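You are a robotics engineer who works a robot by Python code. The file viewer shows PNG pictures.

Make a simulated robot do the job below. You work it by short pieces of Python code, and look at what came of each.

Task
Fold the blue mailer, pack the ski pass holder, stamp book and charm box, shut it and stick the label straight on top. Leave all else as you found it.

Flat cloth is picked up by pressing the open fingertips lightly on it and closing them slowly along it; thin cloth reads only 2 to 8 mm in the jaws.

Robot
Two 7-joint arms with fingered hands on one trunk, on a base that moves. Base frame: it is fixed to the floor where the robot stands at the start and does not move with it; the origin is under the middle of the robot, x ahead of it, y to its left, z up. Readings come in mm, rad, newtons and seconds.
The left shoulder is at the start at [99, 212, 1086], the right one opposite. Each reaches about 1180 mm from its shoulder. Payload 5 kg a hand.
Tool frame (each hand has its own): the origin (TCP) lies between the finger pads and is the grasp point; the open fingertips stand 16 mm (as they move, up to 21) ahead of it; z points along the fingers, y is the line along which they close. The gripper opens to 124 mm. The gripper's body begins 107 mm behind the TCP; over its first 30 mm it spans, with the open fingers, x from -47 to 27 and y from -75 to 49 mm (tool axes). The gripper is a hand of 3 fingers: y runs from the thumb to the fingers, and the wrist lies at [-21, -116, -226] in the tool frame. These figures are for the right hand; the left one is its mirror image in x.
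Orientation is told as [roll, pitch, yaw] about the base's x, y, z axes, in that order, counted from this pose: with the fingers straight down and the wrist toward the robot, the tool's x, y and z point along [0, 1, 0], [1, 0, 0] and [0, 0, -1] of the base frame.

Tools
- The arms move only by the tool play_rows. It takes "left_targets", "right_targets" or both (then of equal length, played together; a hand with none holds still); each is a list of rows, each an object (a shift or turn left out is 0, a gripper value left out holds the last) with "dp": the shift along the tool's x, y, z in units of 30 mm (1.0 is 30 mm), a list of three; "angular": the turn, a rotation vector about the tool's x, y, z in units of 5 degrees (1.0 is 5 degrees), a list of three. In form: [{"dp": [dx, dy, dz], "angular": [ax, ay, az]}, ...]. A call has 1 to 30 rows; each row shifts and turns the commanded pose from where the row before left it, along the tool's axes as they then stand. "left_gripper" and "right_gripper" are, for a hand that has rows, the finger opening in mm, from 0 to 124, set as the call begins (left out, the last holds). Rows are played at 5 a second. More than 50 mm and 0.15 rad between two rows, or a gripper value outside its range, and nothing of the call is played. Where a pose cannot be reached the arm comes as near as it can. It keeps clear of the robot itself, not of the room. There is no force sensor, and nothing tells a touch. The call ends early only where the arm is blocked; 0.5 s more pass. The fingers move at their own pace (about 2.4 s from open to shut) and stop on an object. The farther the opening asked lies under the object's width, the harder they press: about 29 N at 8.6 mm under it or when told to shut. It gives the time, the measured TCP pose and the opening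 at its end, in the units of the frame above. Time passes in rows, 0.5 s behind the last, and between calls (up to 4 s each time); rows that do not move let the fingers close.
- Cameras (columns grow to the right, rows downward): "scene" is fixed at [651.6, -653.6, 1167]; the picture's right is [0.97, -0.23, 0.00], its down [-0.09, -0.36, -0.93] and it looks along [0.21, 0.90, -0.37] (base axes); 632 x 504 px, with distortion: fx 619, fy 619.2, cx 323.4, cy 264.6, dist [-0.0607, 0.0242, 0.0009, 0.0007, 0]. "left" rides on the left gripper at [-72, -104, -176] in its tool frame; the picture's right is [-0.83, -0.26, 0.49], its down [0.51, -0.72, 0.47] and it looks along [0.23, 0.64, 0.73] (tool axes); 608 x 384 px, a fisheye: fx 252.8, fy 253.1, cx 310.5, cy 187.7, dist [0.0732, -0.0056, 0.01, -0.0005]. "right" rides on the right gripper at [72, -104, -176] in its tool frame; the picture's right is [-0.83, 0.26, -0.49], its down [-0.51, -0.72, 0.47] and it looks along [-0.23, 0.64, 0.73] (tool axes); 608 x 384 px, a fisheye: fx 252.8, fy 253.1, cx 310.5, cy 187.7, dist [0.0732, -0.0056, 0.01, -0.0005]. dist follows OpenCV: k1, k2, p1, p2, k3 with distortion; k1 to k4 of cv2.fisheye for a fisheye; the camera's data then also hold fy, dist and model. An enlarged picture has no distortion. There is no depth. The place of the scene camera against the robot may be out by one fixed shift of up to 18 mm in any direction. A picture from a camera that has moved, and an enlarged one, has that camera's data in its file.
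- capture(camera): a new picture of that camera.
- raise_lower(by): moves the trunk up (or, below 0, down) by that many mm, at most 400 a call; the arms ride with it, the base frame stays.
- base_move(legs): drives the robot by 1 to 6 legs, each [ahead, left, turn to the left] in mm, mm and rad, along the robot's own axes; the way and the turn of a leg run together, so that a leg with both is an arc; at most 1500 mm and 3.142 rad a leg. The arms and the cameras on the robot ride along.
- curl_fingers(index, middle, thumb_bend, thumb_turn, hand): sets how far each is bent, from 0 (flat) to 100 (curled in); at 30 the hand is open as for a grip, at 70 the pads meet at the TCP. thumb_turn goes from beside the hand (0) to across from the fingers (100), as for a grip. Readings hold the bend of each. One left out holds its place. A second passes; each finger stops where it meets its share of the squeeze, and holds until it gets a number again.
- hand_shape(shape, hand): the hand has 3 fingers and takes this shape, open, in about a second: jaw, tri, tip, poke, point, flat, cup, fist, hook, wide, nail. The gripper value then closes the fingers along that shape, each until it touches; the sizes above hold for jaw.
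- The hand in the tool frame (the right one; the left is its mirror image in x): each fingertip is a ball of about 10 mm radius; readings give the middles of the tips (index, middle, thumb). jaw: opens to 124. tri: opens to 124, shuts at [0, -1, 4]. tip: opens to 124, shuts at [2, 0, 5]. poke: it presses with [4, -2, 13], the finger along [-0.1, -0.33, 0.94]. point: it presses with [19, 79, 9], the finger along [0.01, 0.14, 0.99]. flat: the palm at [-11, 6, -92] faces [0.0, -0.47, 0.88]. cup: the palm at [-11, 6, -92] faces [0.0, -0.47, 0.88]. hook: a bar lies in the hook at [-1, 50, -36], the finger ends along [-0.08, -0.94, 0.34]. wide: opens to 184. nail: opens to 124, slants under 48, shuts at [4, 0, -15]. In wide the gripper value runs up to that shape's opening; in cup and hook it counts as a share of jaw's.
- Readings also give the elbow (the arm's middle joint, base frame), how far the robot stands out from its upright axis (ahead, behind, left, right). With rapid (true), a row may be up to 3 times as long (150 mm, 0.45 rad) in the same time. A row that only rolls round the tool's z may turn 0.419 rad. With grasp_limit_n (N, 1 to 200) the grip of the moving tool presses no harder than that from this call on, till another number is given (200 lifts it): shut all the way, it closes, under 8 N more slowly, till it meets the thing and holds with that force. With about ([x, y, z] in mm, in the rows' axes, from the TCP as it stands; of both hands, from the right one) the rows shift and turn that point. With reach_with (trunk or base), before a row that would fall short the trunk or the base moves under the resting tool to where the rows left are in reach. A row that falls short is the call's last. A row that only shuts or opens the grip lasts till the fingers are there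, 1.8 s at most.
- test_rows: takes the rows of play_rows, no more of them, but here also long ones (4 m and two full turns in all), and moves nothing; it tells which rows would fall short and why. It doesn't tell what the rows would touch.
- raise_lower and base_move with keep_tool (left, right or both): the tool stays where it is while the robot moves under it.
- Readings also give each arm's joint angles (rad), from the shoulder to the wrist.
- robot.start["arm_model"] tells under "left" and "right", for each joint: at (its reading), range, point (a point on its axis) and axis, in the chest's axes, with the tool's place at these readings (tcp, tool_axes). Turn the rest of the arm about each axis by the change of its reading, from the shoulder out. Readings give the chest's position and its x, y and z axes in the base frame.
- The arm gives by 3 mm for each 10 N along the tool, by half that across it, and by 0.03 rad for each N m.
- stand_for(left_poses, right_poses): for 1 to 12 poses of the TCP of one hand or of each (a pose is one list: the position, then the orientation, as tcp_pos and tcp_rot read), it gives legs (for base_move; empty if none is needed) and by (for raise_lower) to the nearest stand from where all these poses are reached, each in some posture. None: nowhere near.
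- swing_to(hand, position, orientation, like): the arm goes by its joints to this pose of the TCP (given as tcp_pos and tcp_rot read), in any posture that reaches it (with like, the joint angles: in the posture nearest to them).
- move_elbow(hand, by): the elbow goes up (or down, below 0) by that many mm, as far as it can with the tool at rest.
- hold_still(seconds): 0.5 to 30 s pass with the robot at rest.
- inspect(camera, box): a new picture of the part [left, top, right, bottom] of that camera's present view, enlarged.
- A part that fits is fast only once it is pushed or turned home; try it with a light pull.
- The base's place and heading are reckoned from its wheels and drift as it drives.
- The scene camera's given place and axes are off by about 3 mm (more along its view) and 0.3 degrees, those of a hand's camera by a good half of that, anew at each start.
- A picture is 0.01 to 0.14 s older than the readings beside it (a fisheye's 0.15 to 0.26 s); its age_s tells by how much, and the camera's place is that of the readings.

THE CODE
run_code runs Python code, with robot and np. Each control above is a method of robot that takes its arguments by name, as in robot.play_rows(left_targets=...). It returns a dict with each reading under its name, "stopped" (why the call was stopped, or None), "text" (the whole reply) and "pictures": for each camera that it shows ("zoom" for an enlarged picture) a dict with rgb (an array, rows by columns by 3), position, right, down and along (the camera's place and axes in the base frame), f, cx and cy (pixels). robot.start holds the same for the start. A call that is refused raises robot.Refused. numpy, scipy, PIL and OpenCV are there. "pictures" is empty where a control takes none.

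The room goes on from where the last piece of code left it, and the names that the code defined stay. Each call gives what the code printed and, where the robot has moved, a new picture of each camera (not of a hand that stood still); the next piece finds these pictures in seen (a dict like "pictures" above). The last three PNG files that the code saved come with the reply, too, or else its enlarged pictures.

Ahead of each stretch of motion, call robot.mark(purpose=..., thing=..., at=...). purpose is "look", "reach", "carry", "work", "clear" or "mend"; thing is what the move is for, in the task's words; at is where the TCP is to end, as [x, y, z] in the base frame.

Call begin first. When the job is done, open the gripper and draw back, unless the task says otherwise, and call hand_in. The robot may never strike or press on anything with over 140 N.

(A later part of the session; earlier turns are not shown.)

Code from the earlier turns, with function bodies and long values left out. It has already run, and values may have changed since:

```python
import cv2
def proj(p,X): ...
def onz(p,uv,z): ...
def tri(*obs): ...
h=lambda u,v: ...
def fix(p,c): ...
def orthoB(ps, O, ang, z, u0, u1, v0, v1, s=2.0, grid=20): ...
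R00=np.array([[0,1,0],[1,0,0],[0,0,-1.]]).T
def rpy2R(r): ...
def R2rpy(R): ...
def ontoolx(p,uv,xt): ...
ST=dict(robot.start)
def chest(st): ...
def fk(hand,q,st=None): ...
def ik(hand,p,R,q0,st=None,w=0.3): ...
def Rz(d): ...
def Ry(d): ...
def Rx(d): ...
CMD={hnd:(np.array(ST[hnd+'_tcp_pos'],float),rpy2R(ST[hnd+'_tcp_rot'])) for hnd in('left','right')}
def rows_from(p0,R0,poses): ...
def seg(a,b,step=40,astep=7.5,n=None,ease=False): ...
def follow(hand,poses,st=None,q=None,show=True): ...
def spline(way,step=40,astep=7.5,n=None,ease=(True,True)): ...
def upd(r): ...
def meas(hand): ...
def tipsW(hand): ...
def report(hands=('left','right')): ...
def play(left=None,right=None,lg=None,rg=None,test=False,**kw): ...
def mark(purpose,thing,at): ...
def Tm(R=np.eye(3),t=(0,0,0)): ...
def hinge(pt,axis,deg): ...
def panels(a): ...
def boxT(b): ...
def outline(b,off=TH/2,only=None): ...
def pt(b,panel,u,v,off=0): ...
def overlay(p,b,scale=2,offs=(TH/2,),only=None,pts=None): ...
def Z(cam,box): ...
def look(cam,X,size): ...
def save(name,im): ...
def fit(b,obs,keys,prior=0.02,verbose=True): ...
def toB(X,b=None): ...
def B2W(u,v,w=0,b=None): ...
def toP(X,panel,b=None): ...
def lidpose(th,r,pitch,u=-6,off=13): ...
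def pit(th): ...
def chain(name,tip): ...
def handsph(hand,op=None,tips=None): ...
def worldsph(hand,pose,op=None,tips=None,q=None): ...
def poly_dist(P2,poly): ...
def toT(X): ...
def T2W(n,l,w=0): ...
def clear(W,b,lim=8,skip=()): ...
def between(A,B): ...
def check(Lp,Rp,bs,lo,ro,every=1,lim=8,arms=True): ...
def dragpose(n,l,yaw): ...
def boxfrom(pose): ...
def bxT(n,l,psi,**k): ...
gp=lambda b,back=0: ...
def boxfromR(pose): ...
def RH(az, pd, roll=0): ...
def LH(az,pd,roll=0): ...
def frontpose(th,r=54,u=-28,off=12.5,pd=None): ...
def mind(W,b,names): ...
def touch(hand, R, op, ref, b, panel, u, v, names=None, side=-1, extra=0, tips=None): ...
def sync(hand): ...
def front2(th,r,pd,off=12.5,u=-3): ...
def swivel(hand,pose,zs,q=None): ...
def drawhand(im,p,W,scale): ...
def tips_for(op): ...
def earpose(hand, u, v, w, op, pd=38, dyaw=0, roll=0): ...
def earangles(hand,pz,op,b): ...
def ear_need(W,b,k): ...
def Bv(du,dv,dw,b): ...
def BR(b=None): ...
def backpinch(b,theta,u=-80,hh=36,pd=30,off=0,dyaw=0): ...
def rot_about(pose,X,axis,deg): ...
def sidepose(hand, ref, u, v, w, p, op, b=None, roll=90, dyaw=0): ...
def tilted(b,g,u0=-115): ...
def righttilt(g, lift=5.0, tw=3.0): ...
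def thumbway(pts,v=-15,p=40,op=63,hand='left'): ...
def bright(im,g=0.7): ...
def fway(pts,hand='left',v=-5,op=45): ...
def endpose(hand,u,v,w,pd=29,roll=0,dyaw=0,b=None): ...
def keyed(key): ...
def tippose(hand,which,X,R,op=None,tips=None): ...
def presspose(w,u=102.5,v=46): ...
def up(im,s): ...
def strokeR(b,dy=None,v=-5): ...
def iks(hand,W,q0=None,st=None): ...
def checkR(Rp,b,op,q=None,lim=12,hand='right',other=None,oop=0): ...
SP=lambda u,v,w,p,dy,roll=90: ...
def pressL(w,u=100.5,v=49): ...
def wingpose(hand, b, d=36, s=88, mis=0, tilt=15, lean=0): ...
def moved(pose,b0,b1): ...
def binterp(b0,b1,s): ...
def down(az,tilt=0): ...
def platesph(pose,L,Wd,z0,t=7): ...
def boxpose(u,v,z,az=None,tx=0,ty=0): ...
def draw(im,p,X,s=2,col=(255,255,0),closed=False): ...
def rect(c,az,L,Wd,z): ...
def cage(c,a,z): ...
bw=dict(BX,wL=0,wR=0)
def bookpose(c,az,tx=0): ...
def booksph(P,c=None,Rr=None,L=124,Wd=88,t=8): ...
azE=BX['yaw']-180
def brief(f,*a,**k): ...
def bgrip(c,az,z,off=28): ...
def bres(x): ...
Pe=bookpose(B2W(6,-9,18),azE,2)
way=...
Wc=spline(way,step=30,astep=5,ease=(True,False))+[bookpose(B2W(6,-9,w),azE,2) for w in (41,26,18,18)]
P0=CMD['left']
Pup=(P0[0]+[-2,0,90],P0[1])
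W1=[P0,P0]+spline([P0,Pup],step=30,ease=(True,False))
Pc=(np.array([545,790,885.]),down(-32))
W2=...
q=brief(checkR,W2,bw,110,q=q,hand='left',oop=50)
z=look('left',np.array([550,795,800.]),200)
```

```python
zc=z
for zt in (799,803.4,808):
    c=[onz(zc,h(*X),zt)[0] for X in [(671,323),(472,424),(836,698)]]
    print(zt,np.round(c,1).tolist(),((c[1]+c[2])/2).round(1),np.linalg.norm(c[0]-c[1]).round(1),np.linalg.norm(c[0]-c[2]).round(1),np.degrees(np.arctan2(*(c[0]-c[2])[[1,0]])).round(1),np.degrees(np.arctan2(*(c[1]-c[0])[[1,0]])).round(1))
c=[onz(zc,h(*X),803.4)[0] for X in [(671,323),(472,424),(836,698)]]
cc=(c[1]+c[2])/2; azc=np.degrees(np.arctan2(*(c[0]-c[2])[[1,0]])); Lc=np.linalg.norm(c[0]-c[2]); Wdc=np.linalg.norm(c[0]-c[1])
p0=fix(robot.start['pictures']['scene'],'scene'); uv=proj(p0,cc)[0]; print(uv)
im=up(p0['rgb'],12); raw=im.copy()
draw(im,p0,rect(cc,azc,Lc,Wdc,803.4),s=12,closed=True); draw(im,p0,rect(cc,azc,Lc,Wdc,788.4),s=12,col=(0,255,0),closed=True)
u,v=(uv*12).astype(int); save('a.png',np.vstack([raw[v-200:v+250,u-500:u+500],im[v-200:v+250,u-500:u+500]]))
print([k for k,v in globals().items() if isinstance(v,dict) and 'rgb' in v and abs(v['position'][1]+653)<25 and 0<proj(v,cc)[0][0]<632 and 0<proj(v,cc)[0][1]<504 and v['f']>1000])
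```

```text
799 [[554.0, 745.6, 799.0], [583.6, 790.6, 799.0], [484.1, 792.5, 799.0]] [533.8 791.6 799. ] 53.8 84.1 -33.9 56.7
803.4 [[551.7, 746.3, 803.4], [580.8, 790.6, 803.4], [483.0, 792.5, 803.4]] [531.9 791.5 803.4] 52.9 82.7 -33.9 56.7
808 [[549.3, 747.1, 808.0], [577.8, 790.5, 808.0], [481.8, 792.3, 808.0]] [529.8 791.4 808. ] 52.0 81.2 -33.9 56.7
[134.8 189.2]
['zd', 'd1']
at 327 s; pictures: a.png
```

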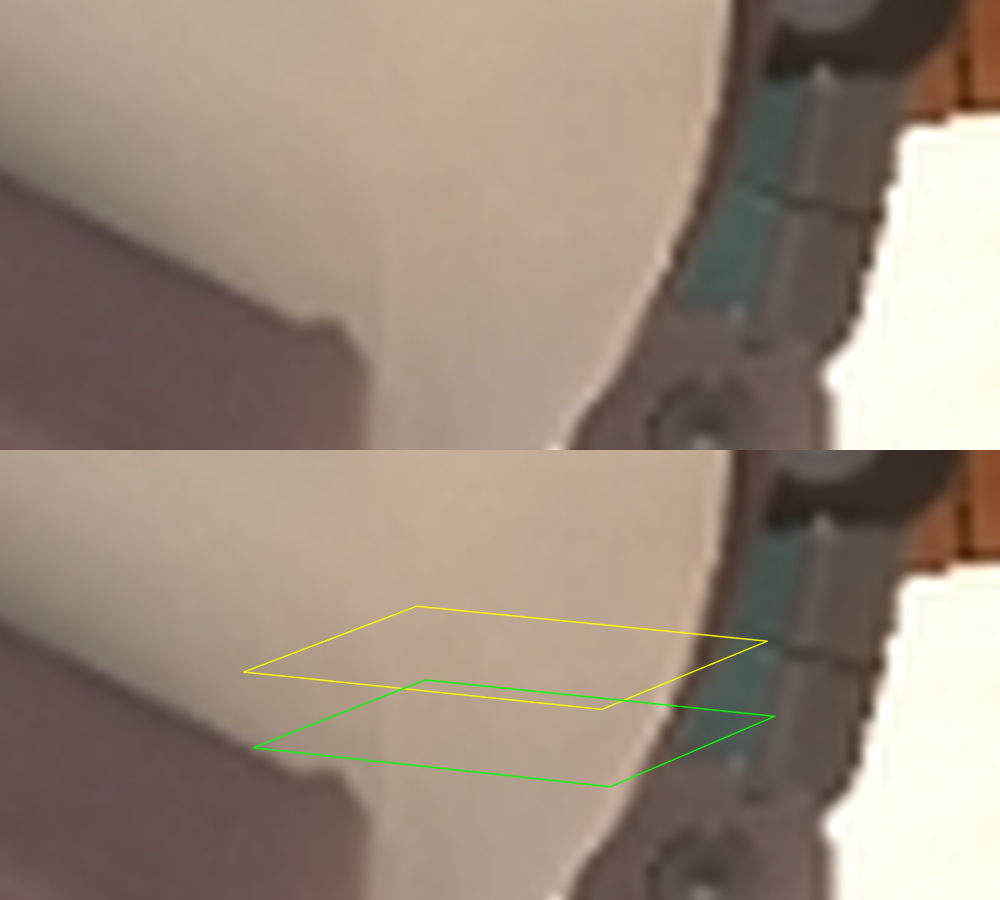

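```python
cands=[]
for k,v in list(globals().items()):
    if isinstance(v,dict) and 'rgb' in v and 'along' in v:
        try:
            if (cc-v['position'])@v['along']<50: continue
            uv=proj(v,cc)[0]; H,Wd=v['rgb'].shape[:2]
            if 10<uv[0]<Wd-10 and 10<uv[1]<H-10:
                px=v['rgb'][int(uv[1])-12:int(uv[1])+12,int(uv[0])-12:int(uv[0])+12].reshape(-1,3).astype(int)
                red=((px[:,0]>140)&(px[:,1]<80)).mean()
                print(k,v['position'].round(),round(v['f']),uv.round(),round(red,2)); cands.append((red,k,v))
        except Exception as e: pass
ims=[]
for red,k,v in sorted(cands,key=lambda t:-t[0])[:4]:
    uv=proj(v,cc)[0]; sc=max(1,int(round(500/(v['f']*130/np.linalg.norm(cc-v['position'])))))
    im=up(v['rgb'],sc); draw(im,v,rect(cc,azc,Lc,Wdc,803.4),s=sc,closed=True); draw(im,v,rect(cc,azc,Lc,Wdc,788.4),s=sc,col=(0,255,0),closed=True)
    im=np.pad(im,((300,300),(300,300),(0,0))); u,w=(uv*sc).astype(int)+300; im=im[w-300:w+300,u-300:u+300].copy(); cv2.putText(im,k,(10,30),0,1,(255,255,255),2); ims.append(im)
while len(ims)<4: ims.append(np.zeros((600,600,3),np.uint8))
save('a.png',np.vstack([np.hstack(ims[:2]),np.hstack(ims[2:])]))
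```

```text
z8 [ 363.  643. 1135.] 1194 [241. 318.] 0.0
zc [ 417.  787. 1060.] 626 [315. 272.] 0.0
zd [ 652. -654. 1167.] 1015 [240. 318.] 0.0
p0 [ 644. -654. 1166.] 619 [135. 189.] 0.0
d1 [ 644. -654. 1166.] 1819 [349. 148.] 0.0
d3 [ 737. -309. 1012.] 661 [406. 179.] 0.0
pR [ 634. -270.  979.] 358 [ 84. 221.] 0.0
z [ 417.  787. 1060.] 626 [315. 272.] 0.0
pS [ 644. -654. 1166.] 619 [135. 189.] 0.0
pR0 [ 609. -241.  979.] 358 [ 13. 293.] 0.0
at 327 s; pictures: a.png
```

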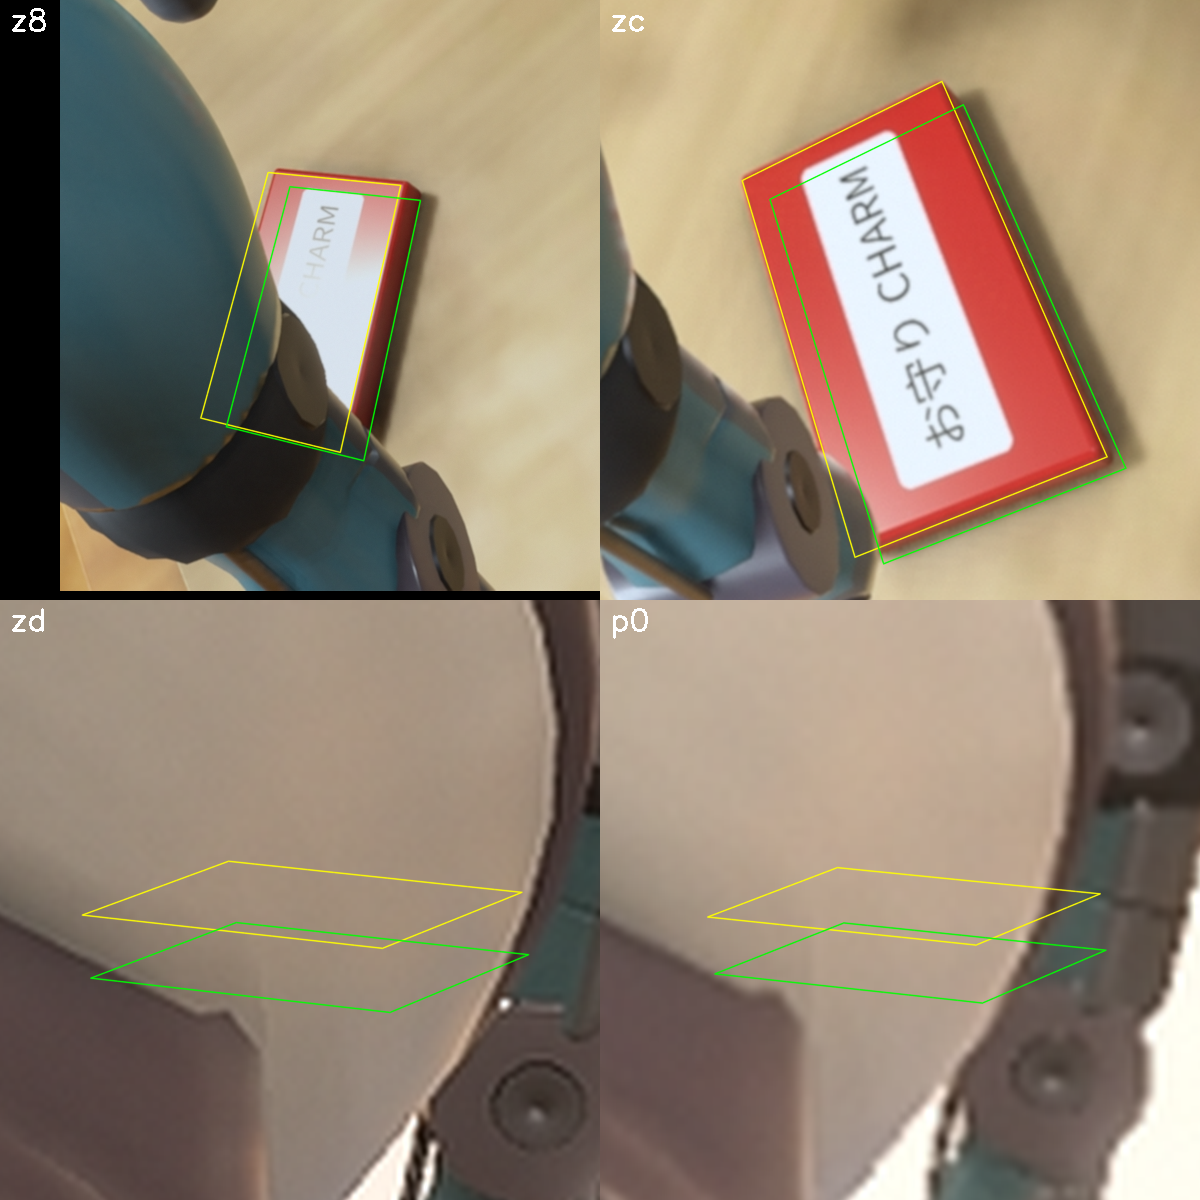

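```python
cc=np.array([533.3,791.6,0]); azc=-33.6
Rc_=Rz(azc)@Ry(-0.4)@Rx(0.4)@R00
Pg=(np.r_[cc[:2],804.6]-Rc_[:,0]*[1,1,0]*2.5,Rc_)
W=spline([CMD['left'],(Pg[0]+[0,0,28],Rc_),Pg],step=25)
mark('reach','charm box',Pg[0])
play(left=W+[Pg,Pg])
report(('left',)); print(tipsW('left'))
z=look('left',np.r_[cc[:2],800],170); im=up(z['rgb'],2); draw(im,z,rect(cc,azc,83.8,53.6,800),closed=True); save('a.png',im); save('b.png',up(z['rgb'],2))
```

```text
left tcp [532.9 788.4 802.7] err [ 1.  -1.1 -1.9] roterr [-0.1 -0.2  0.1] open 100.7 wide bend [38.0, 38.0, 37.0, 98.0] 
   tips [[-8.0, 59.1, 4.8], [16.6, 59.3, 5.0], [-0.1, -60.5, 4.1]] elbow [66.6, 644.8, 1001.7] q [0.311, 1.084, 0.497, 1.297, 1.613, -1.349, -1.098]
t 328.2 stopped None chest [59.3, 0.3, 1220.1]
[[577.8 749.1 798.5]
 [591.6 769.5 798.5]
 [482.5 821.7 797.9]]
at 328 s; pictures: scene, left, a.png, b.png
```

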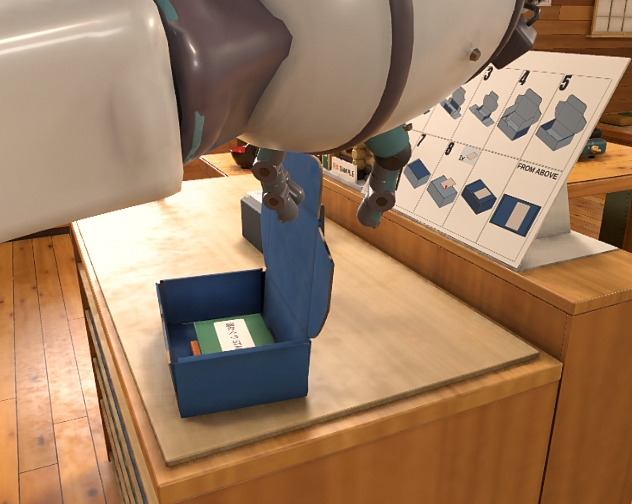

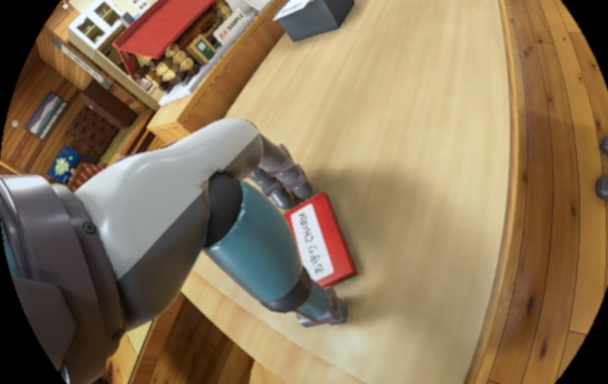

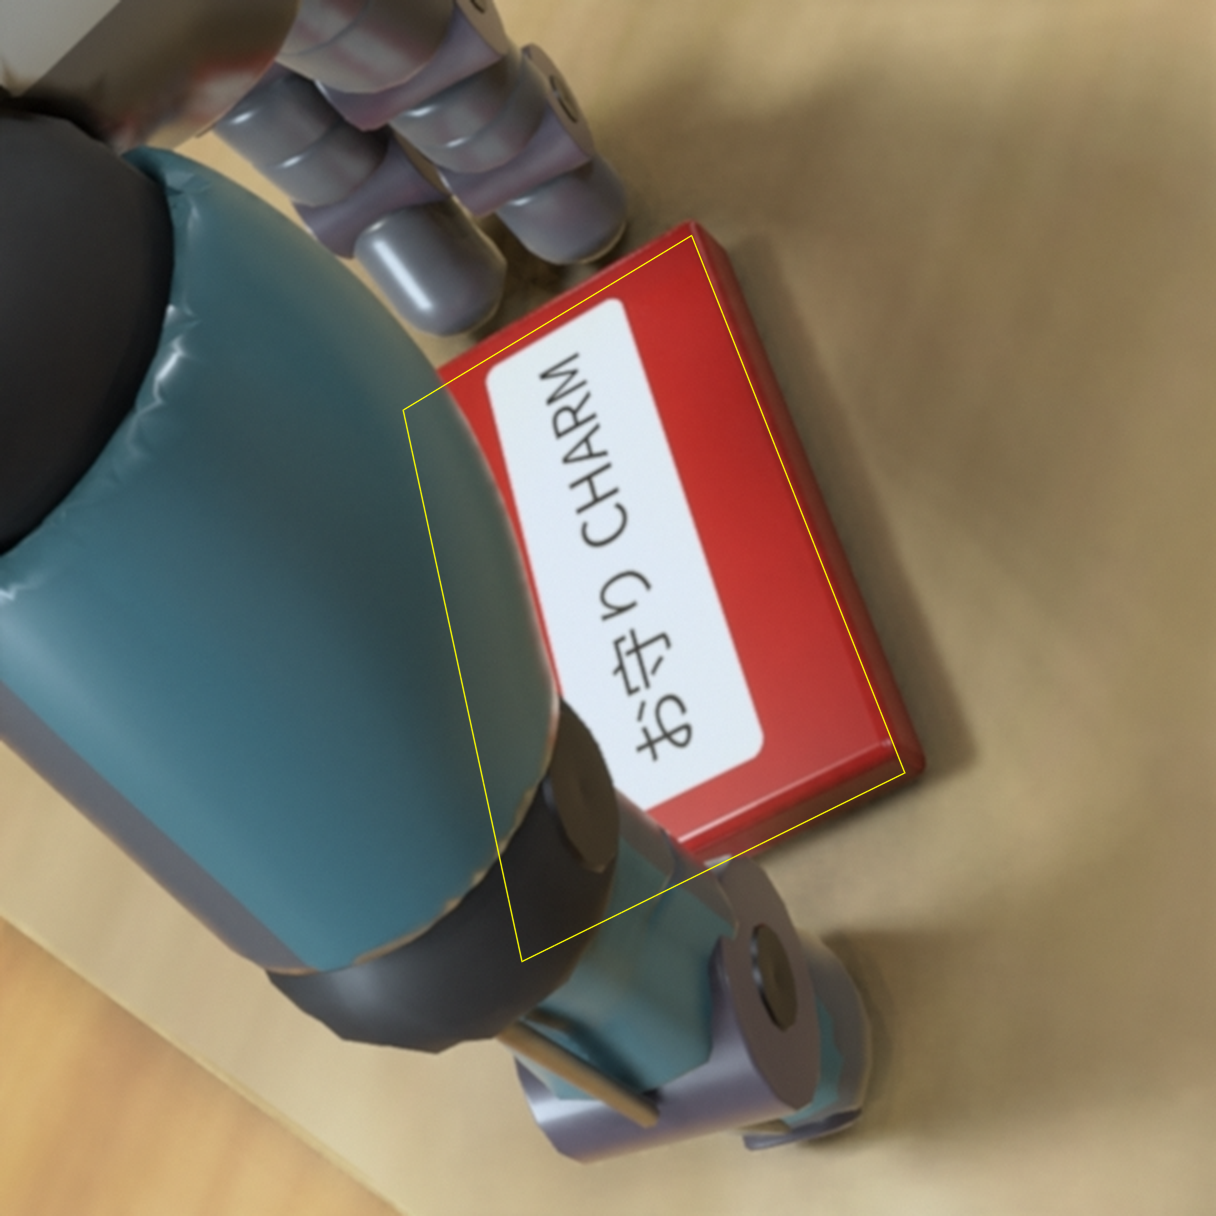

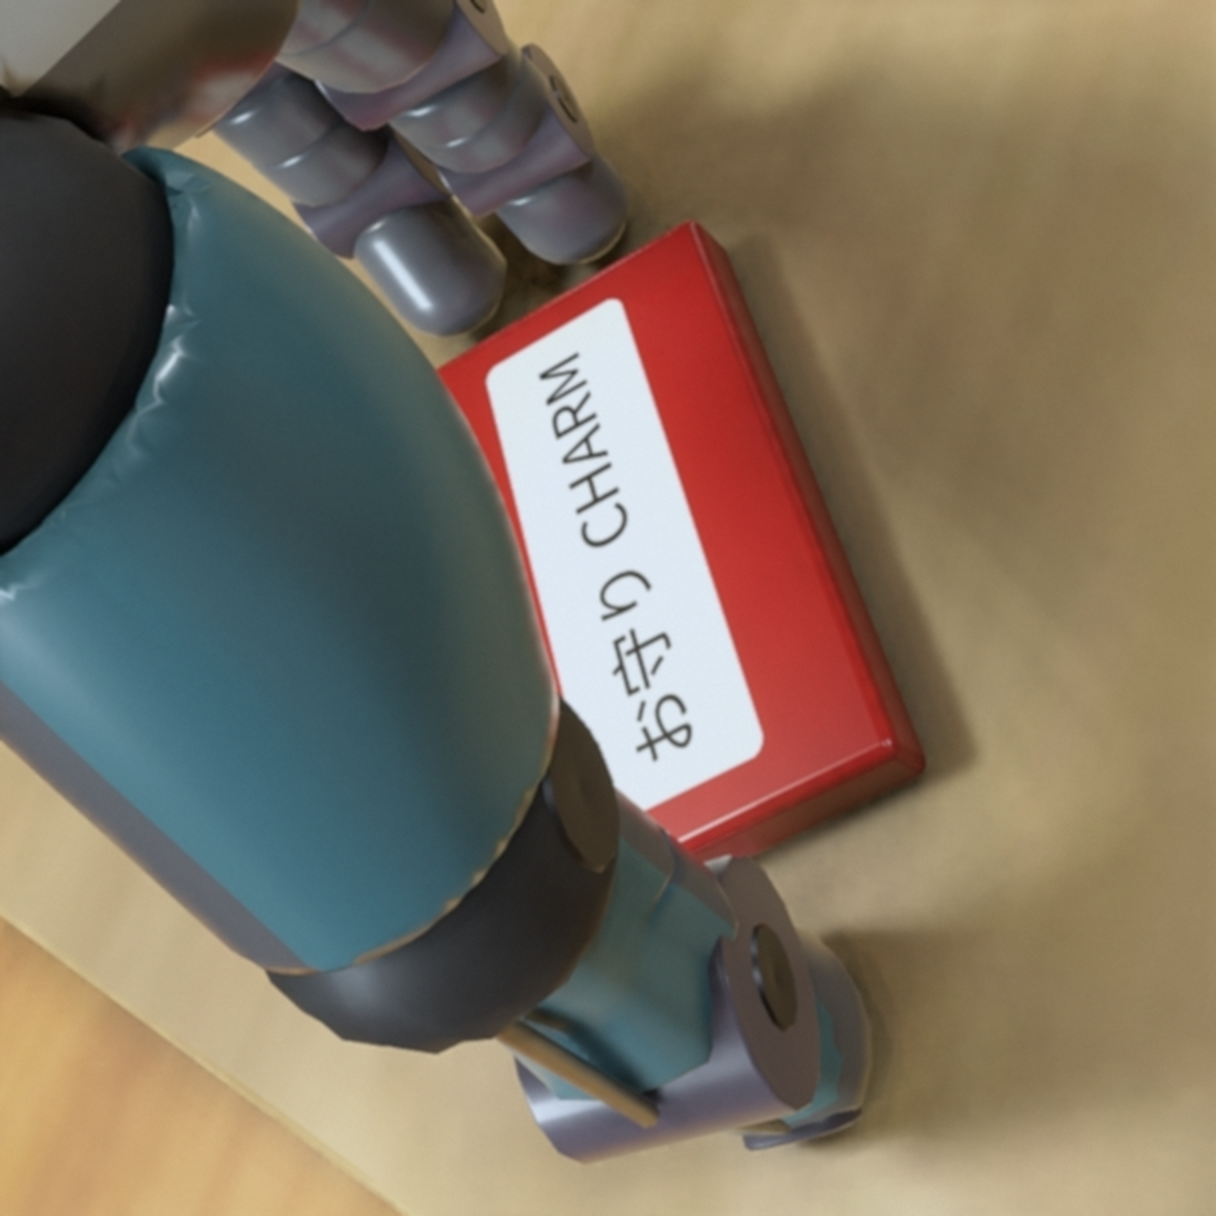

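```python
for tp,bt in (((894,750),(929,774)),((697,218),(729,256))):
    B=onz(z,h(*bt),788.4)[0]
    e=[(np.linalg.norm(proj(z,B+[0,0,t])[0]-h(*tp)),t) for t in np.arange(4,25,0.25)]; print(B,min(e))
print(tri((z,h(697,218)),(zc,h(671,323))),tri((z,h(894,750)),(zc,h(833,696))))
c=[onz(z,h(*X),801)[0] for X in [(697,218),(894,750)]]; d=(c[0]-c[1]); print(np.linalg.norm(d),np.degrees(np.arctan2(d[1],d[0])),(c[0]+c[1])/2+Rz(azc)@[0,26.8,0])
```

```text
[486.  791.3 788.4] (np.float64(1.2137132806657531), np.float64(11.5))
[554.4 744.  788.4] (np.float64(2.1015132894764026), np.float64(11.5))
(array([551.1, 745.4, 804.1]), array([1.1, 1.1])) (array([482.5, 791.6, 807.5]), array([0.8, 0.8]))
82.77172624490105 -34.94709312007585 [534.3 789.6 801. ]
at 328 s; pictures: none, as the robot has not moved
```

```python
Rc_=Rz(-34.4)@Ry(-0.2)@Rx(0.4)@R00
Pg=(CMD['left'][0]+[0.6,-0.6,-0.6],Rc_)
play(left=[Pg,Pg,Pg],lg=0,grasp_limit_n=12)
report(('left',)); print(tipsW('left'))
z=look('left',np.r_[cc[:2],800],170); save('b.png',up(z['rgb'],2))
```

```text
left tcp [533.4 787.2 803.7] err [ 0.9 -1.7 -0.3] roterr [-0.3 -0.3  0.1] open 82.6 wide bend [44.0, 44.0, 43.0, 99.0] 
   tips [[-7.0, 49.7, 5.2], [15.8, 50.2, 5.2], [-0.2, -53.5, 4.3]] elbow [67.1, 643.5, 1001.4] q [0.318, 1.089, 0.489, 1.295, 1.616, -1.354, -1.105]
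t 329.3 stopped None chest [59.5, -0.0, 1220.1]
[[570.6 753.4 799. ]
 [583.8 772.  799.1]
 [489.1 817.2 798.9]]
at 329 s; pictures: scene, left, b.png
```

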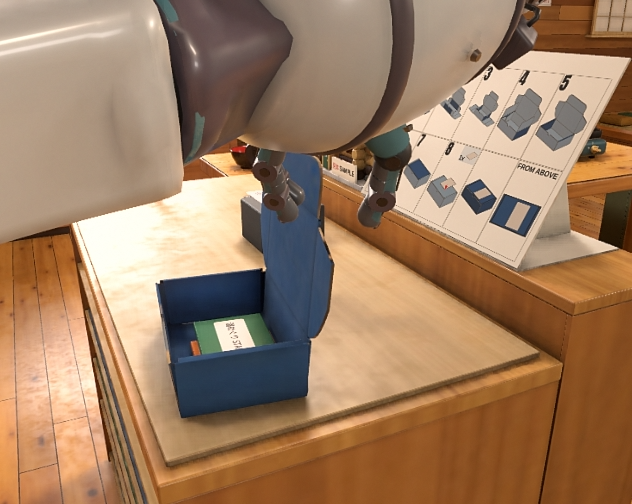

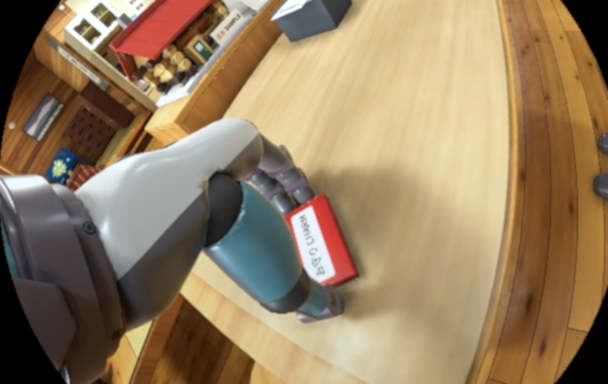

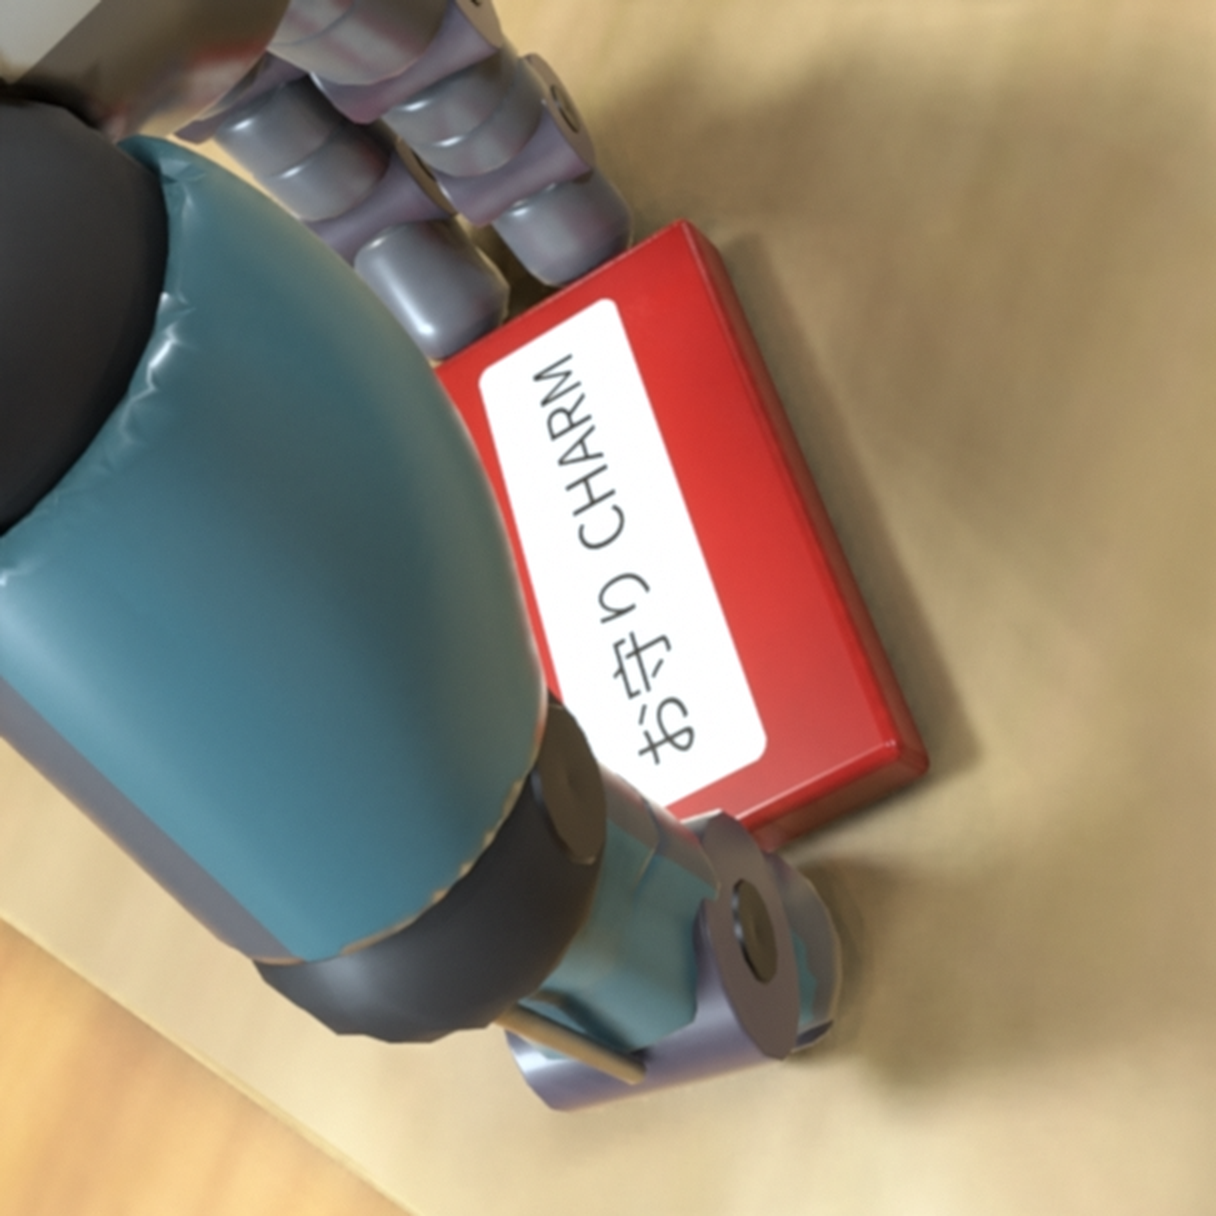

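```python
p,R=meas('left'); bk_c=R.T@(np.array([534.3,789.6,800.6])-p); bk_R=R.T@Rz(-34.4); print(bk_c)
P0=CMD['left']
way=[(P0[0]+[0,0,6],P0[1]),bookpose([540,755,815],-37),bookpose([580,500,820],-62),bookpose([625,290,836],-80)]
Wc=[(P0[0]+[0,0,6],P0[1])]+spline(way,step=40,astep=6)
brief(checkR,Wc,bw,82,hand='left',oop=50,lim=6); print(len(Wc))
mark('carry','charm box',B2W(6,-10,30))
play(left=Wc+[Wc[-1]])
report(('left',))
cpos=CMD['left'][0]+CMD['left'][1]@bk_c
z=look('left',cpos,170); im=up(z['rgb'],2); draw(im,z,rect(cpos,-80,83,53.6,cpos[2]),closed=True); save('b.png',im)
z2=look('scene',cpos,110); im=up(z2['rgb'],2); draw(im,z2,rect(cpos,-80,83,53.6,cpos[2]),closed=True); save('a.png',im)
```

```text
[ 2.5 -0.6  3.1]
16
left tcp [622.2 286.6 838.7] err [-0.5 -2.4 -0.4] roterr [-0.   0.1 -0.1] open 79.8 wide bend [45.0, 45.0, 44.0, 99.0] 
   tips [[-8.1, 49.1, 4.7], [16.7, 49.1, 5.3], [0.0, -50.4, 3.9]] elbow [230.7, 568.6, 928.5] q [0.901, 0.86, -0.29, 1.894, 1.496, -1.501, -0.86]
t 333.0 stopped None chest [60.6, 0.2, 1219.9]
at 333 s; pictures: scene, left, b.png, a.png
```

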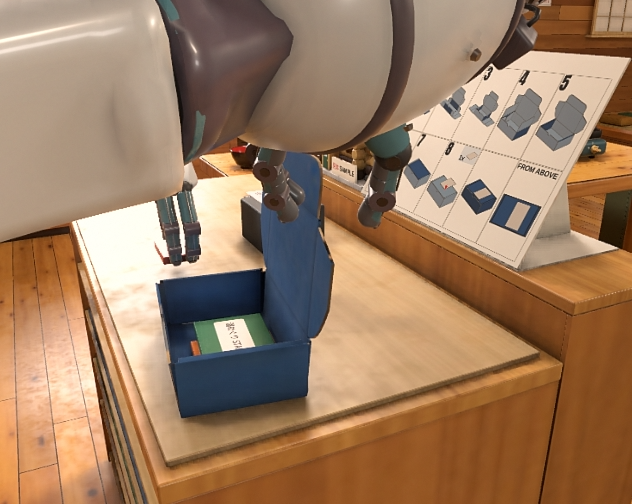

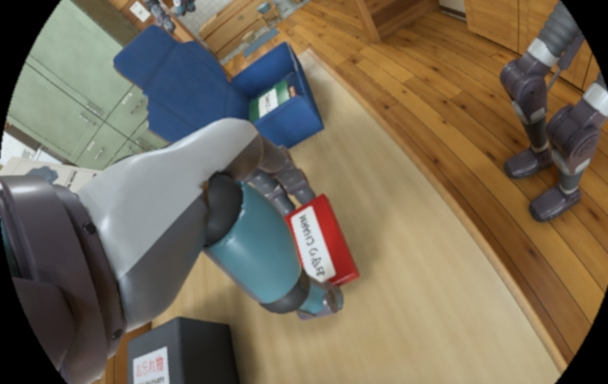

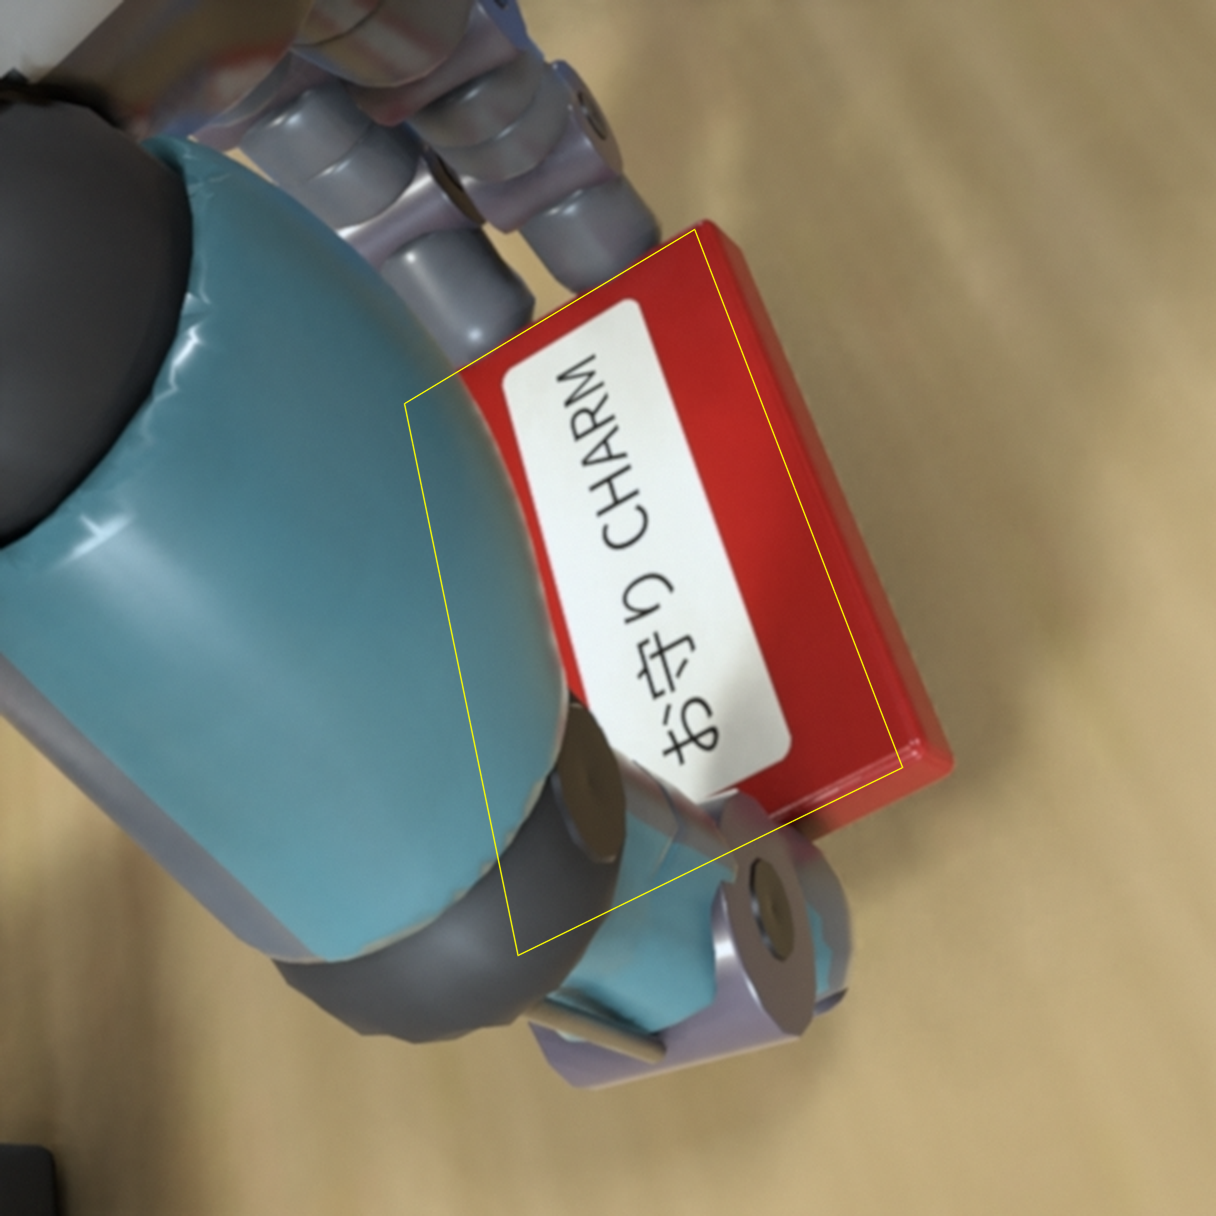

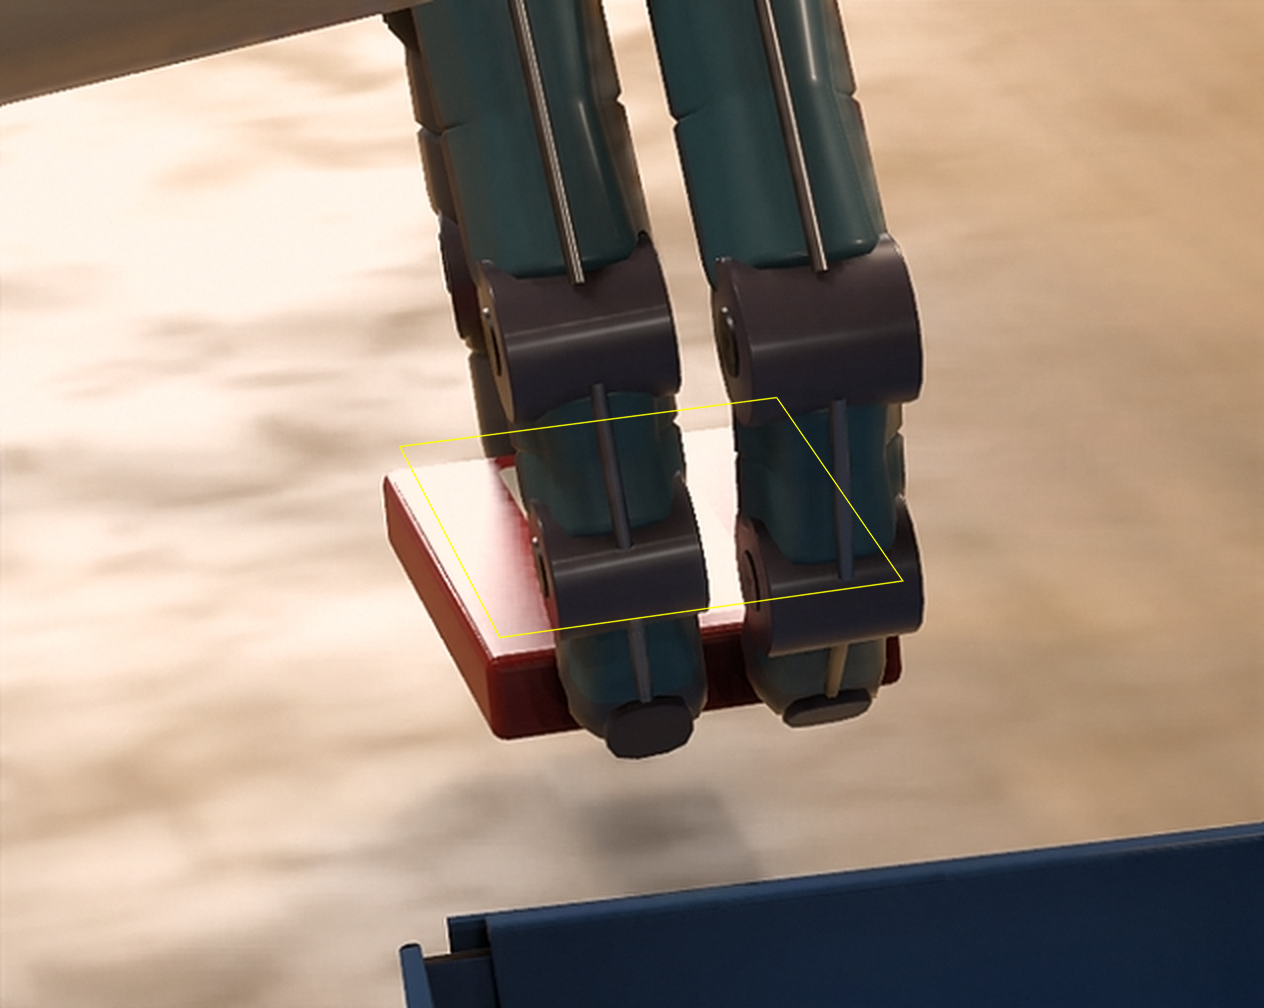

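```python
Pe=bookpose(B2W(4,-8,30),azE)
way=[CMD['left'],bookpose([645,220,880],-83),bookpose(B2W(110,0,98),azE),bookpose(B2W(18,-7,88),azE),bookpose(B2W(5,-8,62),azE)]
Wc=spline(way,step=34,astep=5,ease=(True,False))+[bookpose(B2W(4,-8,w),azE) for w in (42,30,30)]
brief(checkR,Wc,bw,82,hand='left',oop=50,lim=12)
bad=[(i,clear(booksph(P,L=84,Wd=54,t=12),bw,12)) for i,P in enumerate(Wc) if clear(booksph(P,L=84,Wd=54,t=12),bw,12)]; print(bad)
if not bad:
    mark('carry','charm box',Pe[0])
    play(left=Wc)
    report(('left',))
    z=look('right',B2W(0,0,0),120); save('a.png',up(z['rgb'],2))
    z=look('scene',B2W(0,0,40),220); save('b.png',up(z['rgb'],2))
```

```text
[]
left tcp [682.1   9.4 823.9] err [-0.8  0.7 -0.4] roterr [-0.2 -0.1 -0.2] open 79.7 wide bend [45.0, 45.0, 44.0, 99.0] 
   tips [[-8.1, 49.1, 4.7], [16.7, 49.1, 5.3], [0.0, -50.4, 3.9]] elbow [375.9, 393.4, 883.5] q [1.189, 0.433, -0.654, 1.761, 1.204, -1.492, -0.656]
t 335.9 stopped None chest [60.9, -0.2, 1219.5]
at 336 s; pictures: scene, left, a.png, b.png
```

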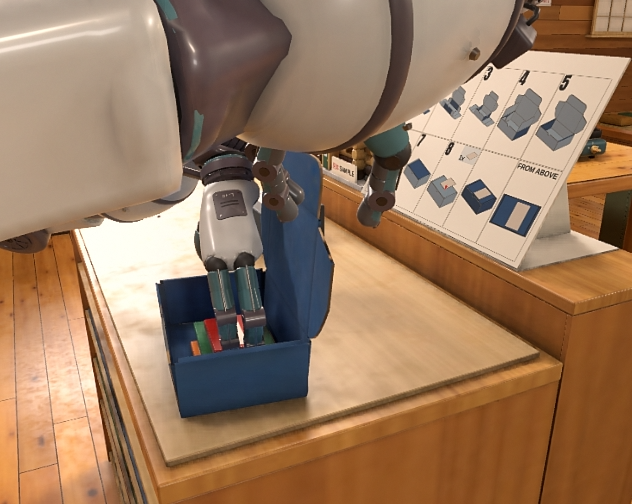

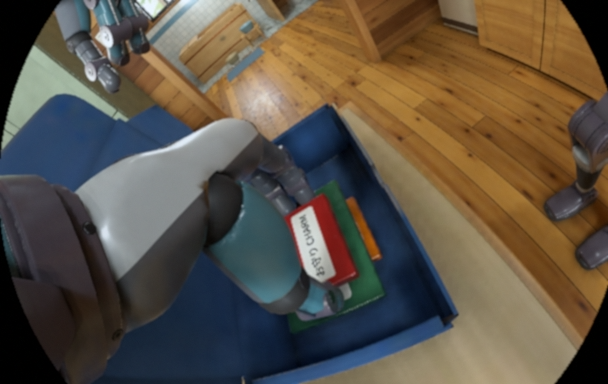

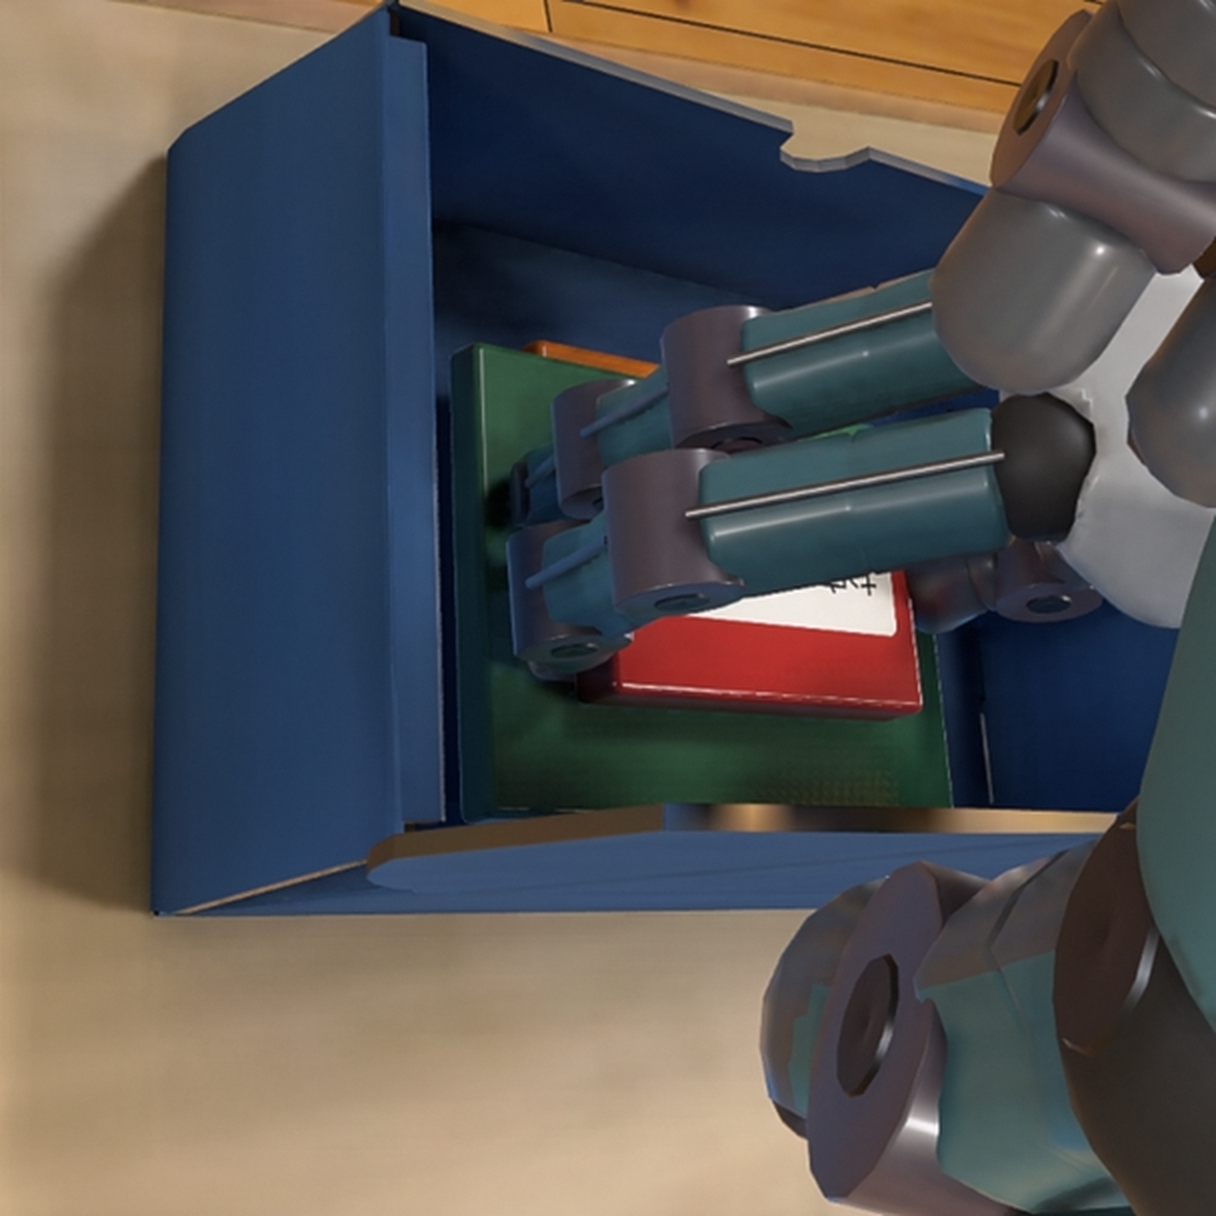

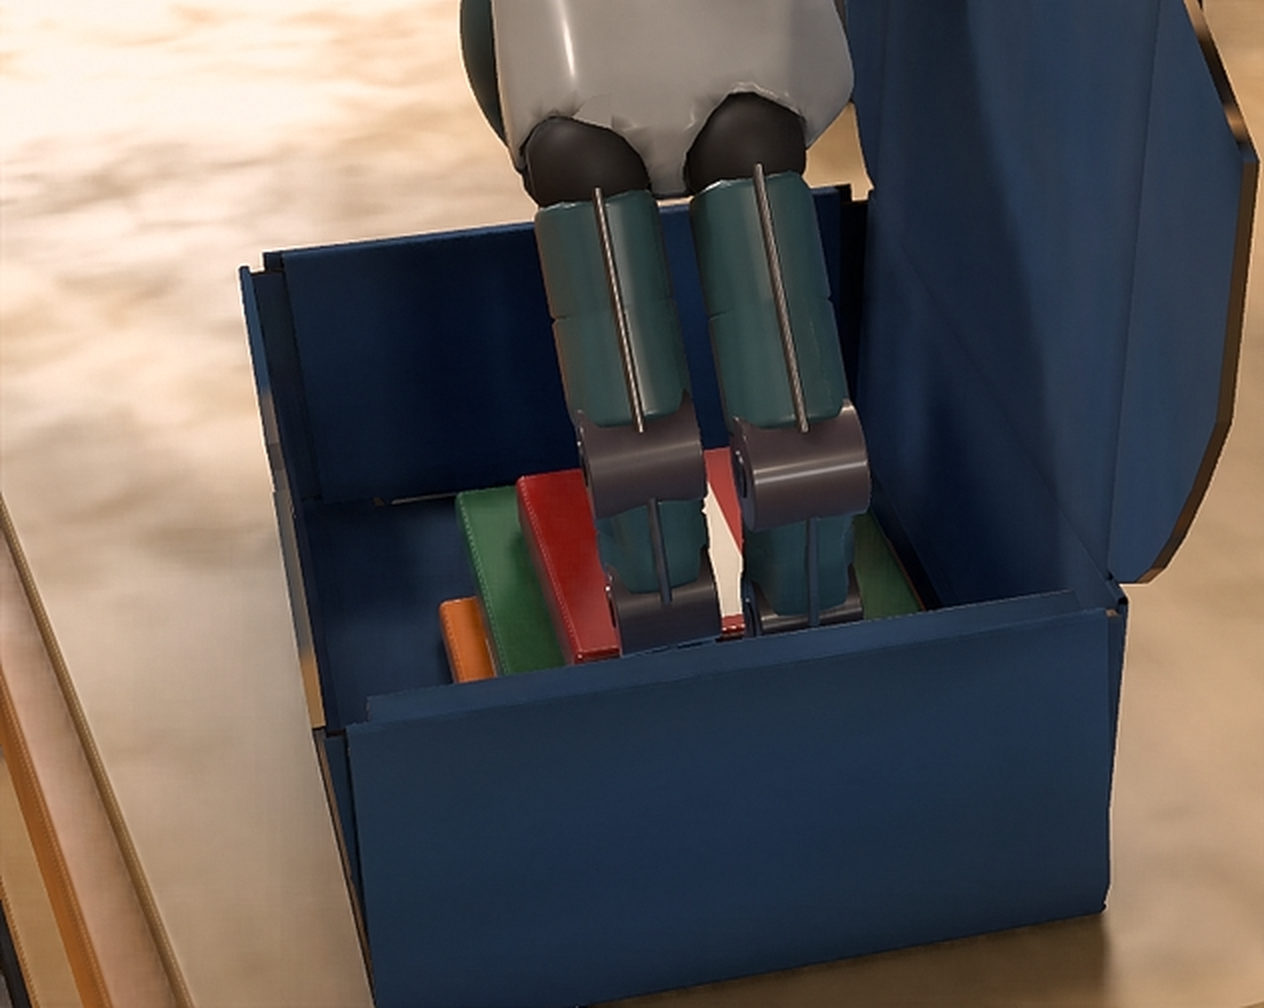

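```python
for k,(M,poly) in panels(bw).items():
    if k in('lid','tuck','wL','front'): print(k,np.round(poly,1).tolist())
print(robot.start['arm_model']['left'].keys() if isinstance(robot.start['arm_model']['left'],dict) else '')
print([j['range'] for j in robot.start['arm_model']['left']['joints']] if 'joints' in robot.start['arm_model']['left'] else robot.start['arm_model']['left'])
```

```text
front [[105.0, 66.0], [105.0, 129.0], [11.0, 129.0], [8.0, 121.5], [0.0, 118.5], [-8.0, 121.5], [-11.0, 129.0], [-105.0, 129.0], [-105.0, 66.0]]
lid [[97.5, -129.0], [97.5, -258.0], [-97.5, -258.0], [-97.5, -129.0]]
tuck [[92.5, -258.0], [92.5, -294.0], [89.5, -305.0], [81.5, -313.0], [70.5, -316.0], [-70.5, -316.0], [-81.5, -313.0], [-89.5, -305.0], [-92.5, -294.0], [-92.5, -258.0]]
wL [[97.0, -133.0], [106.0, -134.0], [115.0, -138.5], [124.0, -146.0], [133.0, -156.5], [142.0, -170.5], [151.0, -187.0], [151.0, -233.5], [97.0, -252.5]]
dict_keys(['at', 'range', 'point', 'axis', 'slides', 'tcp', 'tool_axes'])
{'at': [0.19164, 1.0664, 1.15785, 1.91271, 1.3624, -1.6647, -0.12444], 'range': [[-1.15192, 2.96706], [-0.40143, 2.56563], [-2.56563, 2.56563], [0.03491, 2.51327], [-2.86234, 2.86234], [-2.00713, 2.00713], [-3.00197, 3.00197]], 'point': [[20.0, 127.9, 0.0], [20.0, 211.7, 0.0], [33.2, 337.4, -68.1], [72.7, 646.4, -196.0], [106.5, 698.8, -64.2], [165.4, 736.0, 227.9], [218.1, 736.0, 212.0]], 'axis': [[0.0, -1.0, 0.0], [0.9817, 0.0, 0.1904], [-0.092, -0.8754, 0.4745], [0.9661, -0.1939, -0.1704], [-0.1964, -0.1236, -0.9727], [0.0359, -0.9923, 0.1188], [-0.9571, 0.0, 0.2897]], 'slides': [False, False, False, False, False, False, False], 'tcp': [392.0, 714.6, 114.2], 'tool_axes': [[0.0, 1.0, 0.0], [0.8074, 0.0, 0.59], [0.59, 0.0, -0.8074]]}
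at 336 s; pictures: none, as the robot has not moved
```

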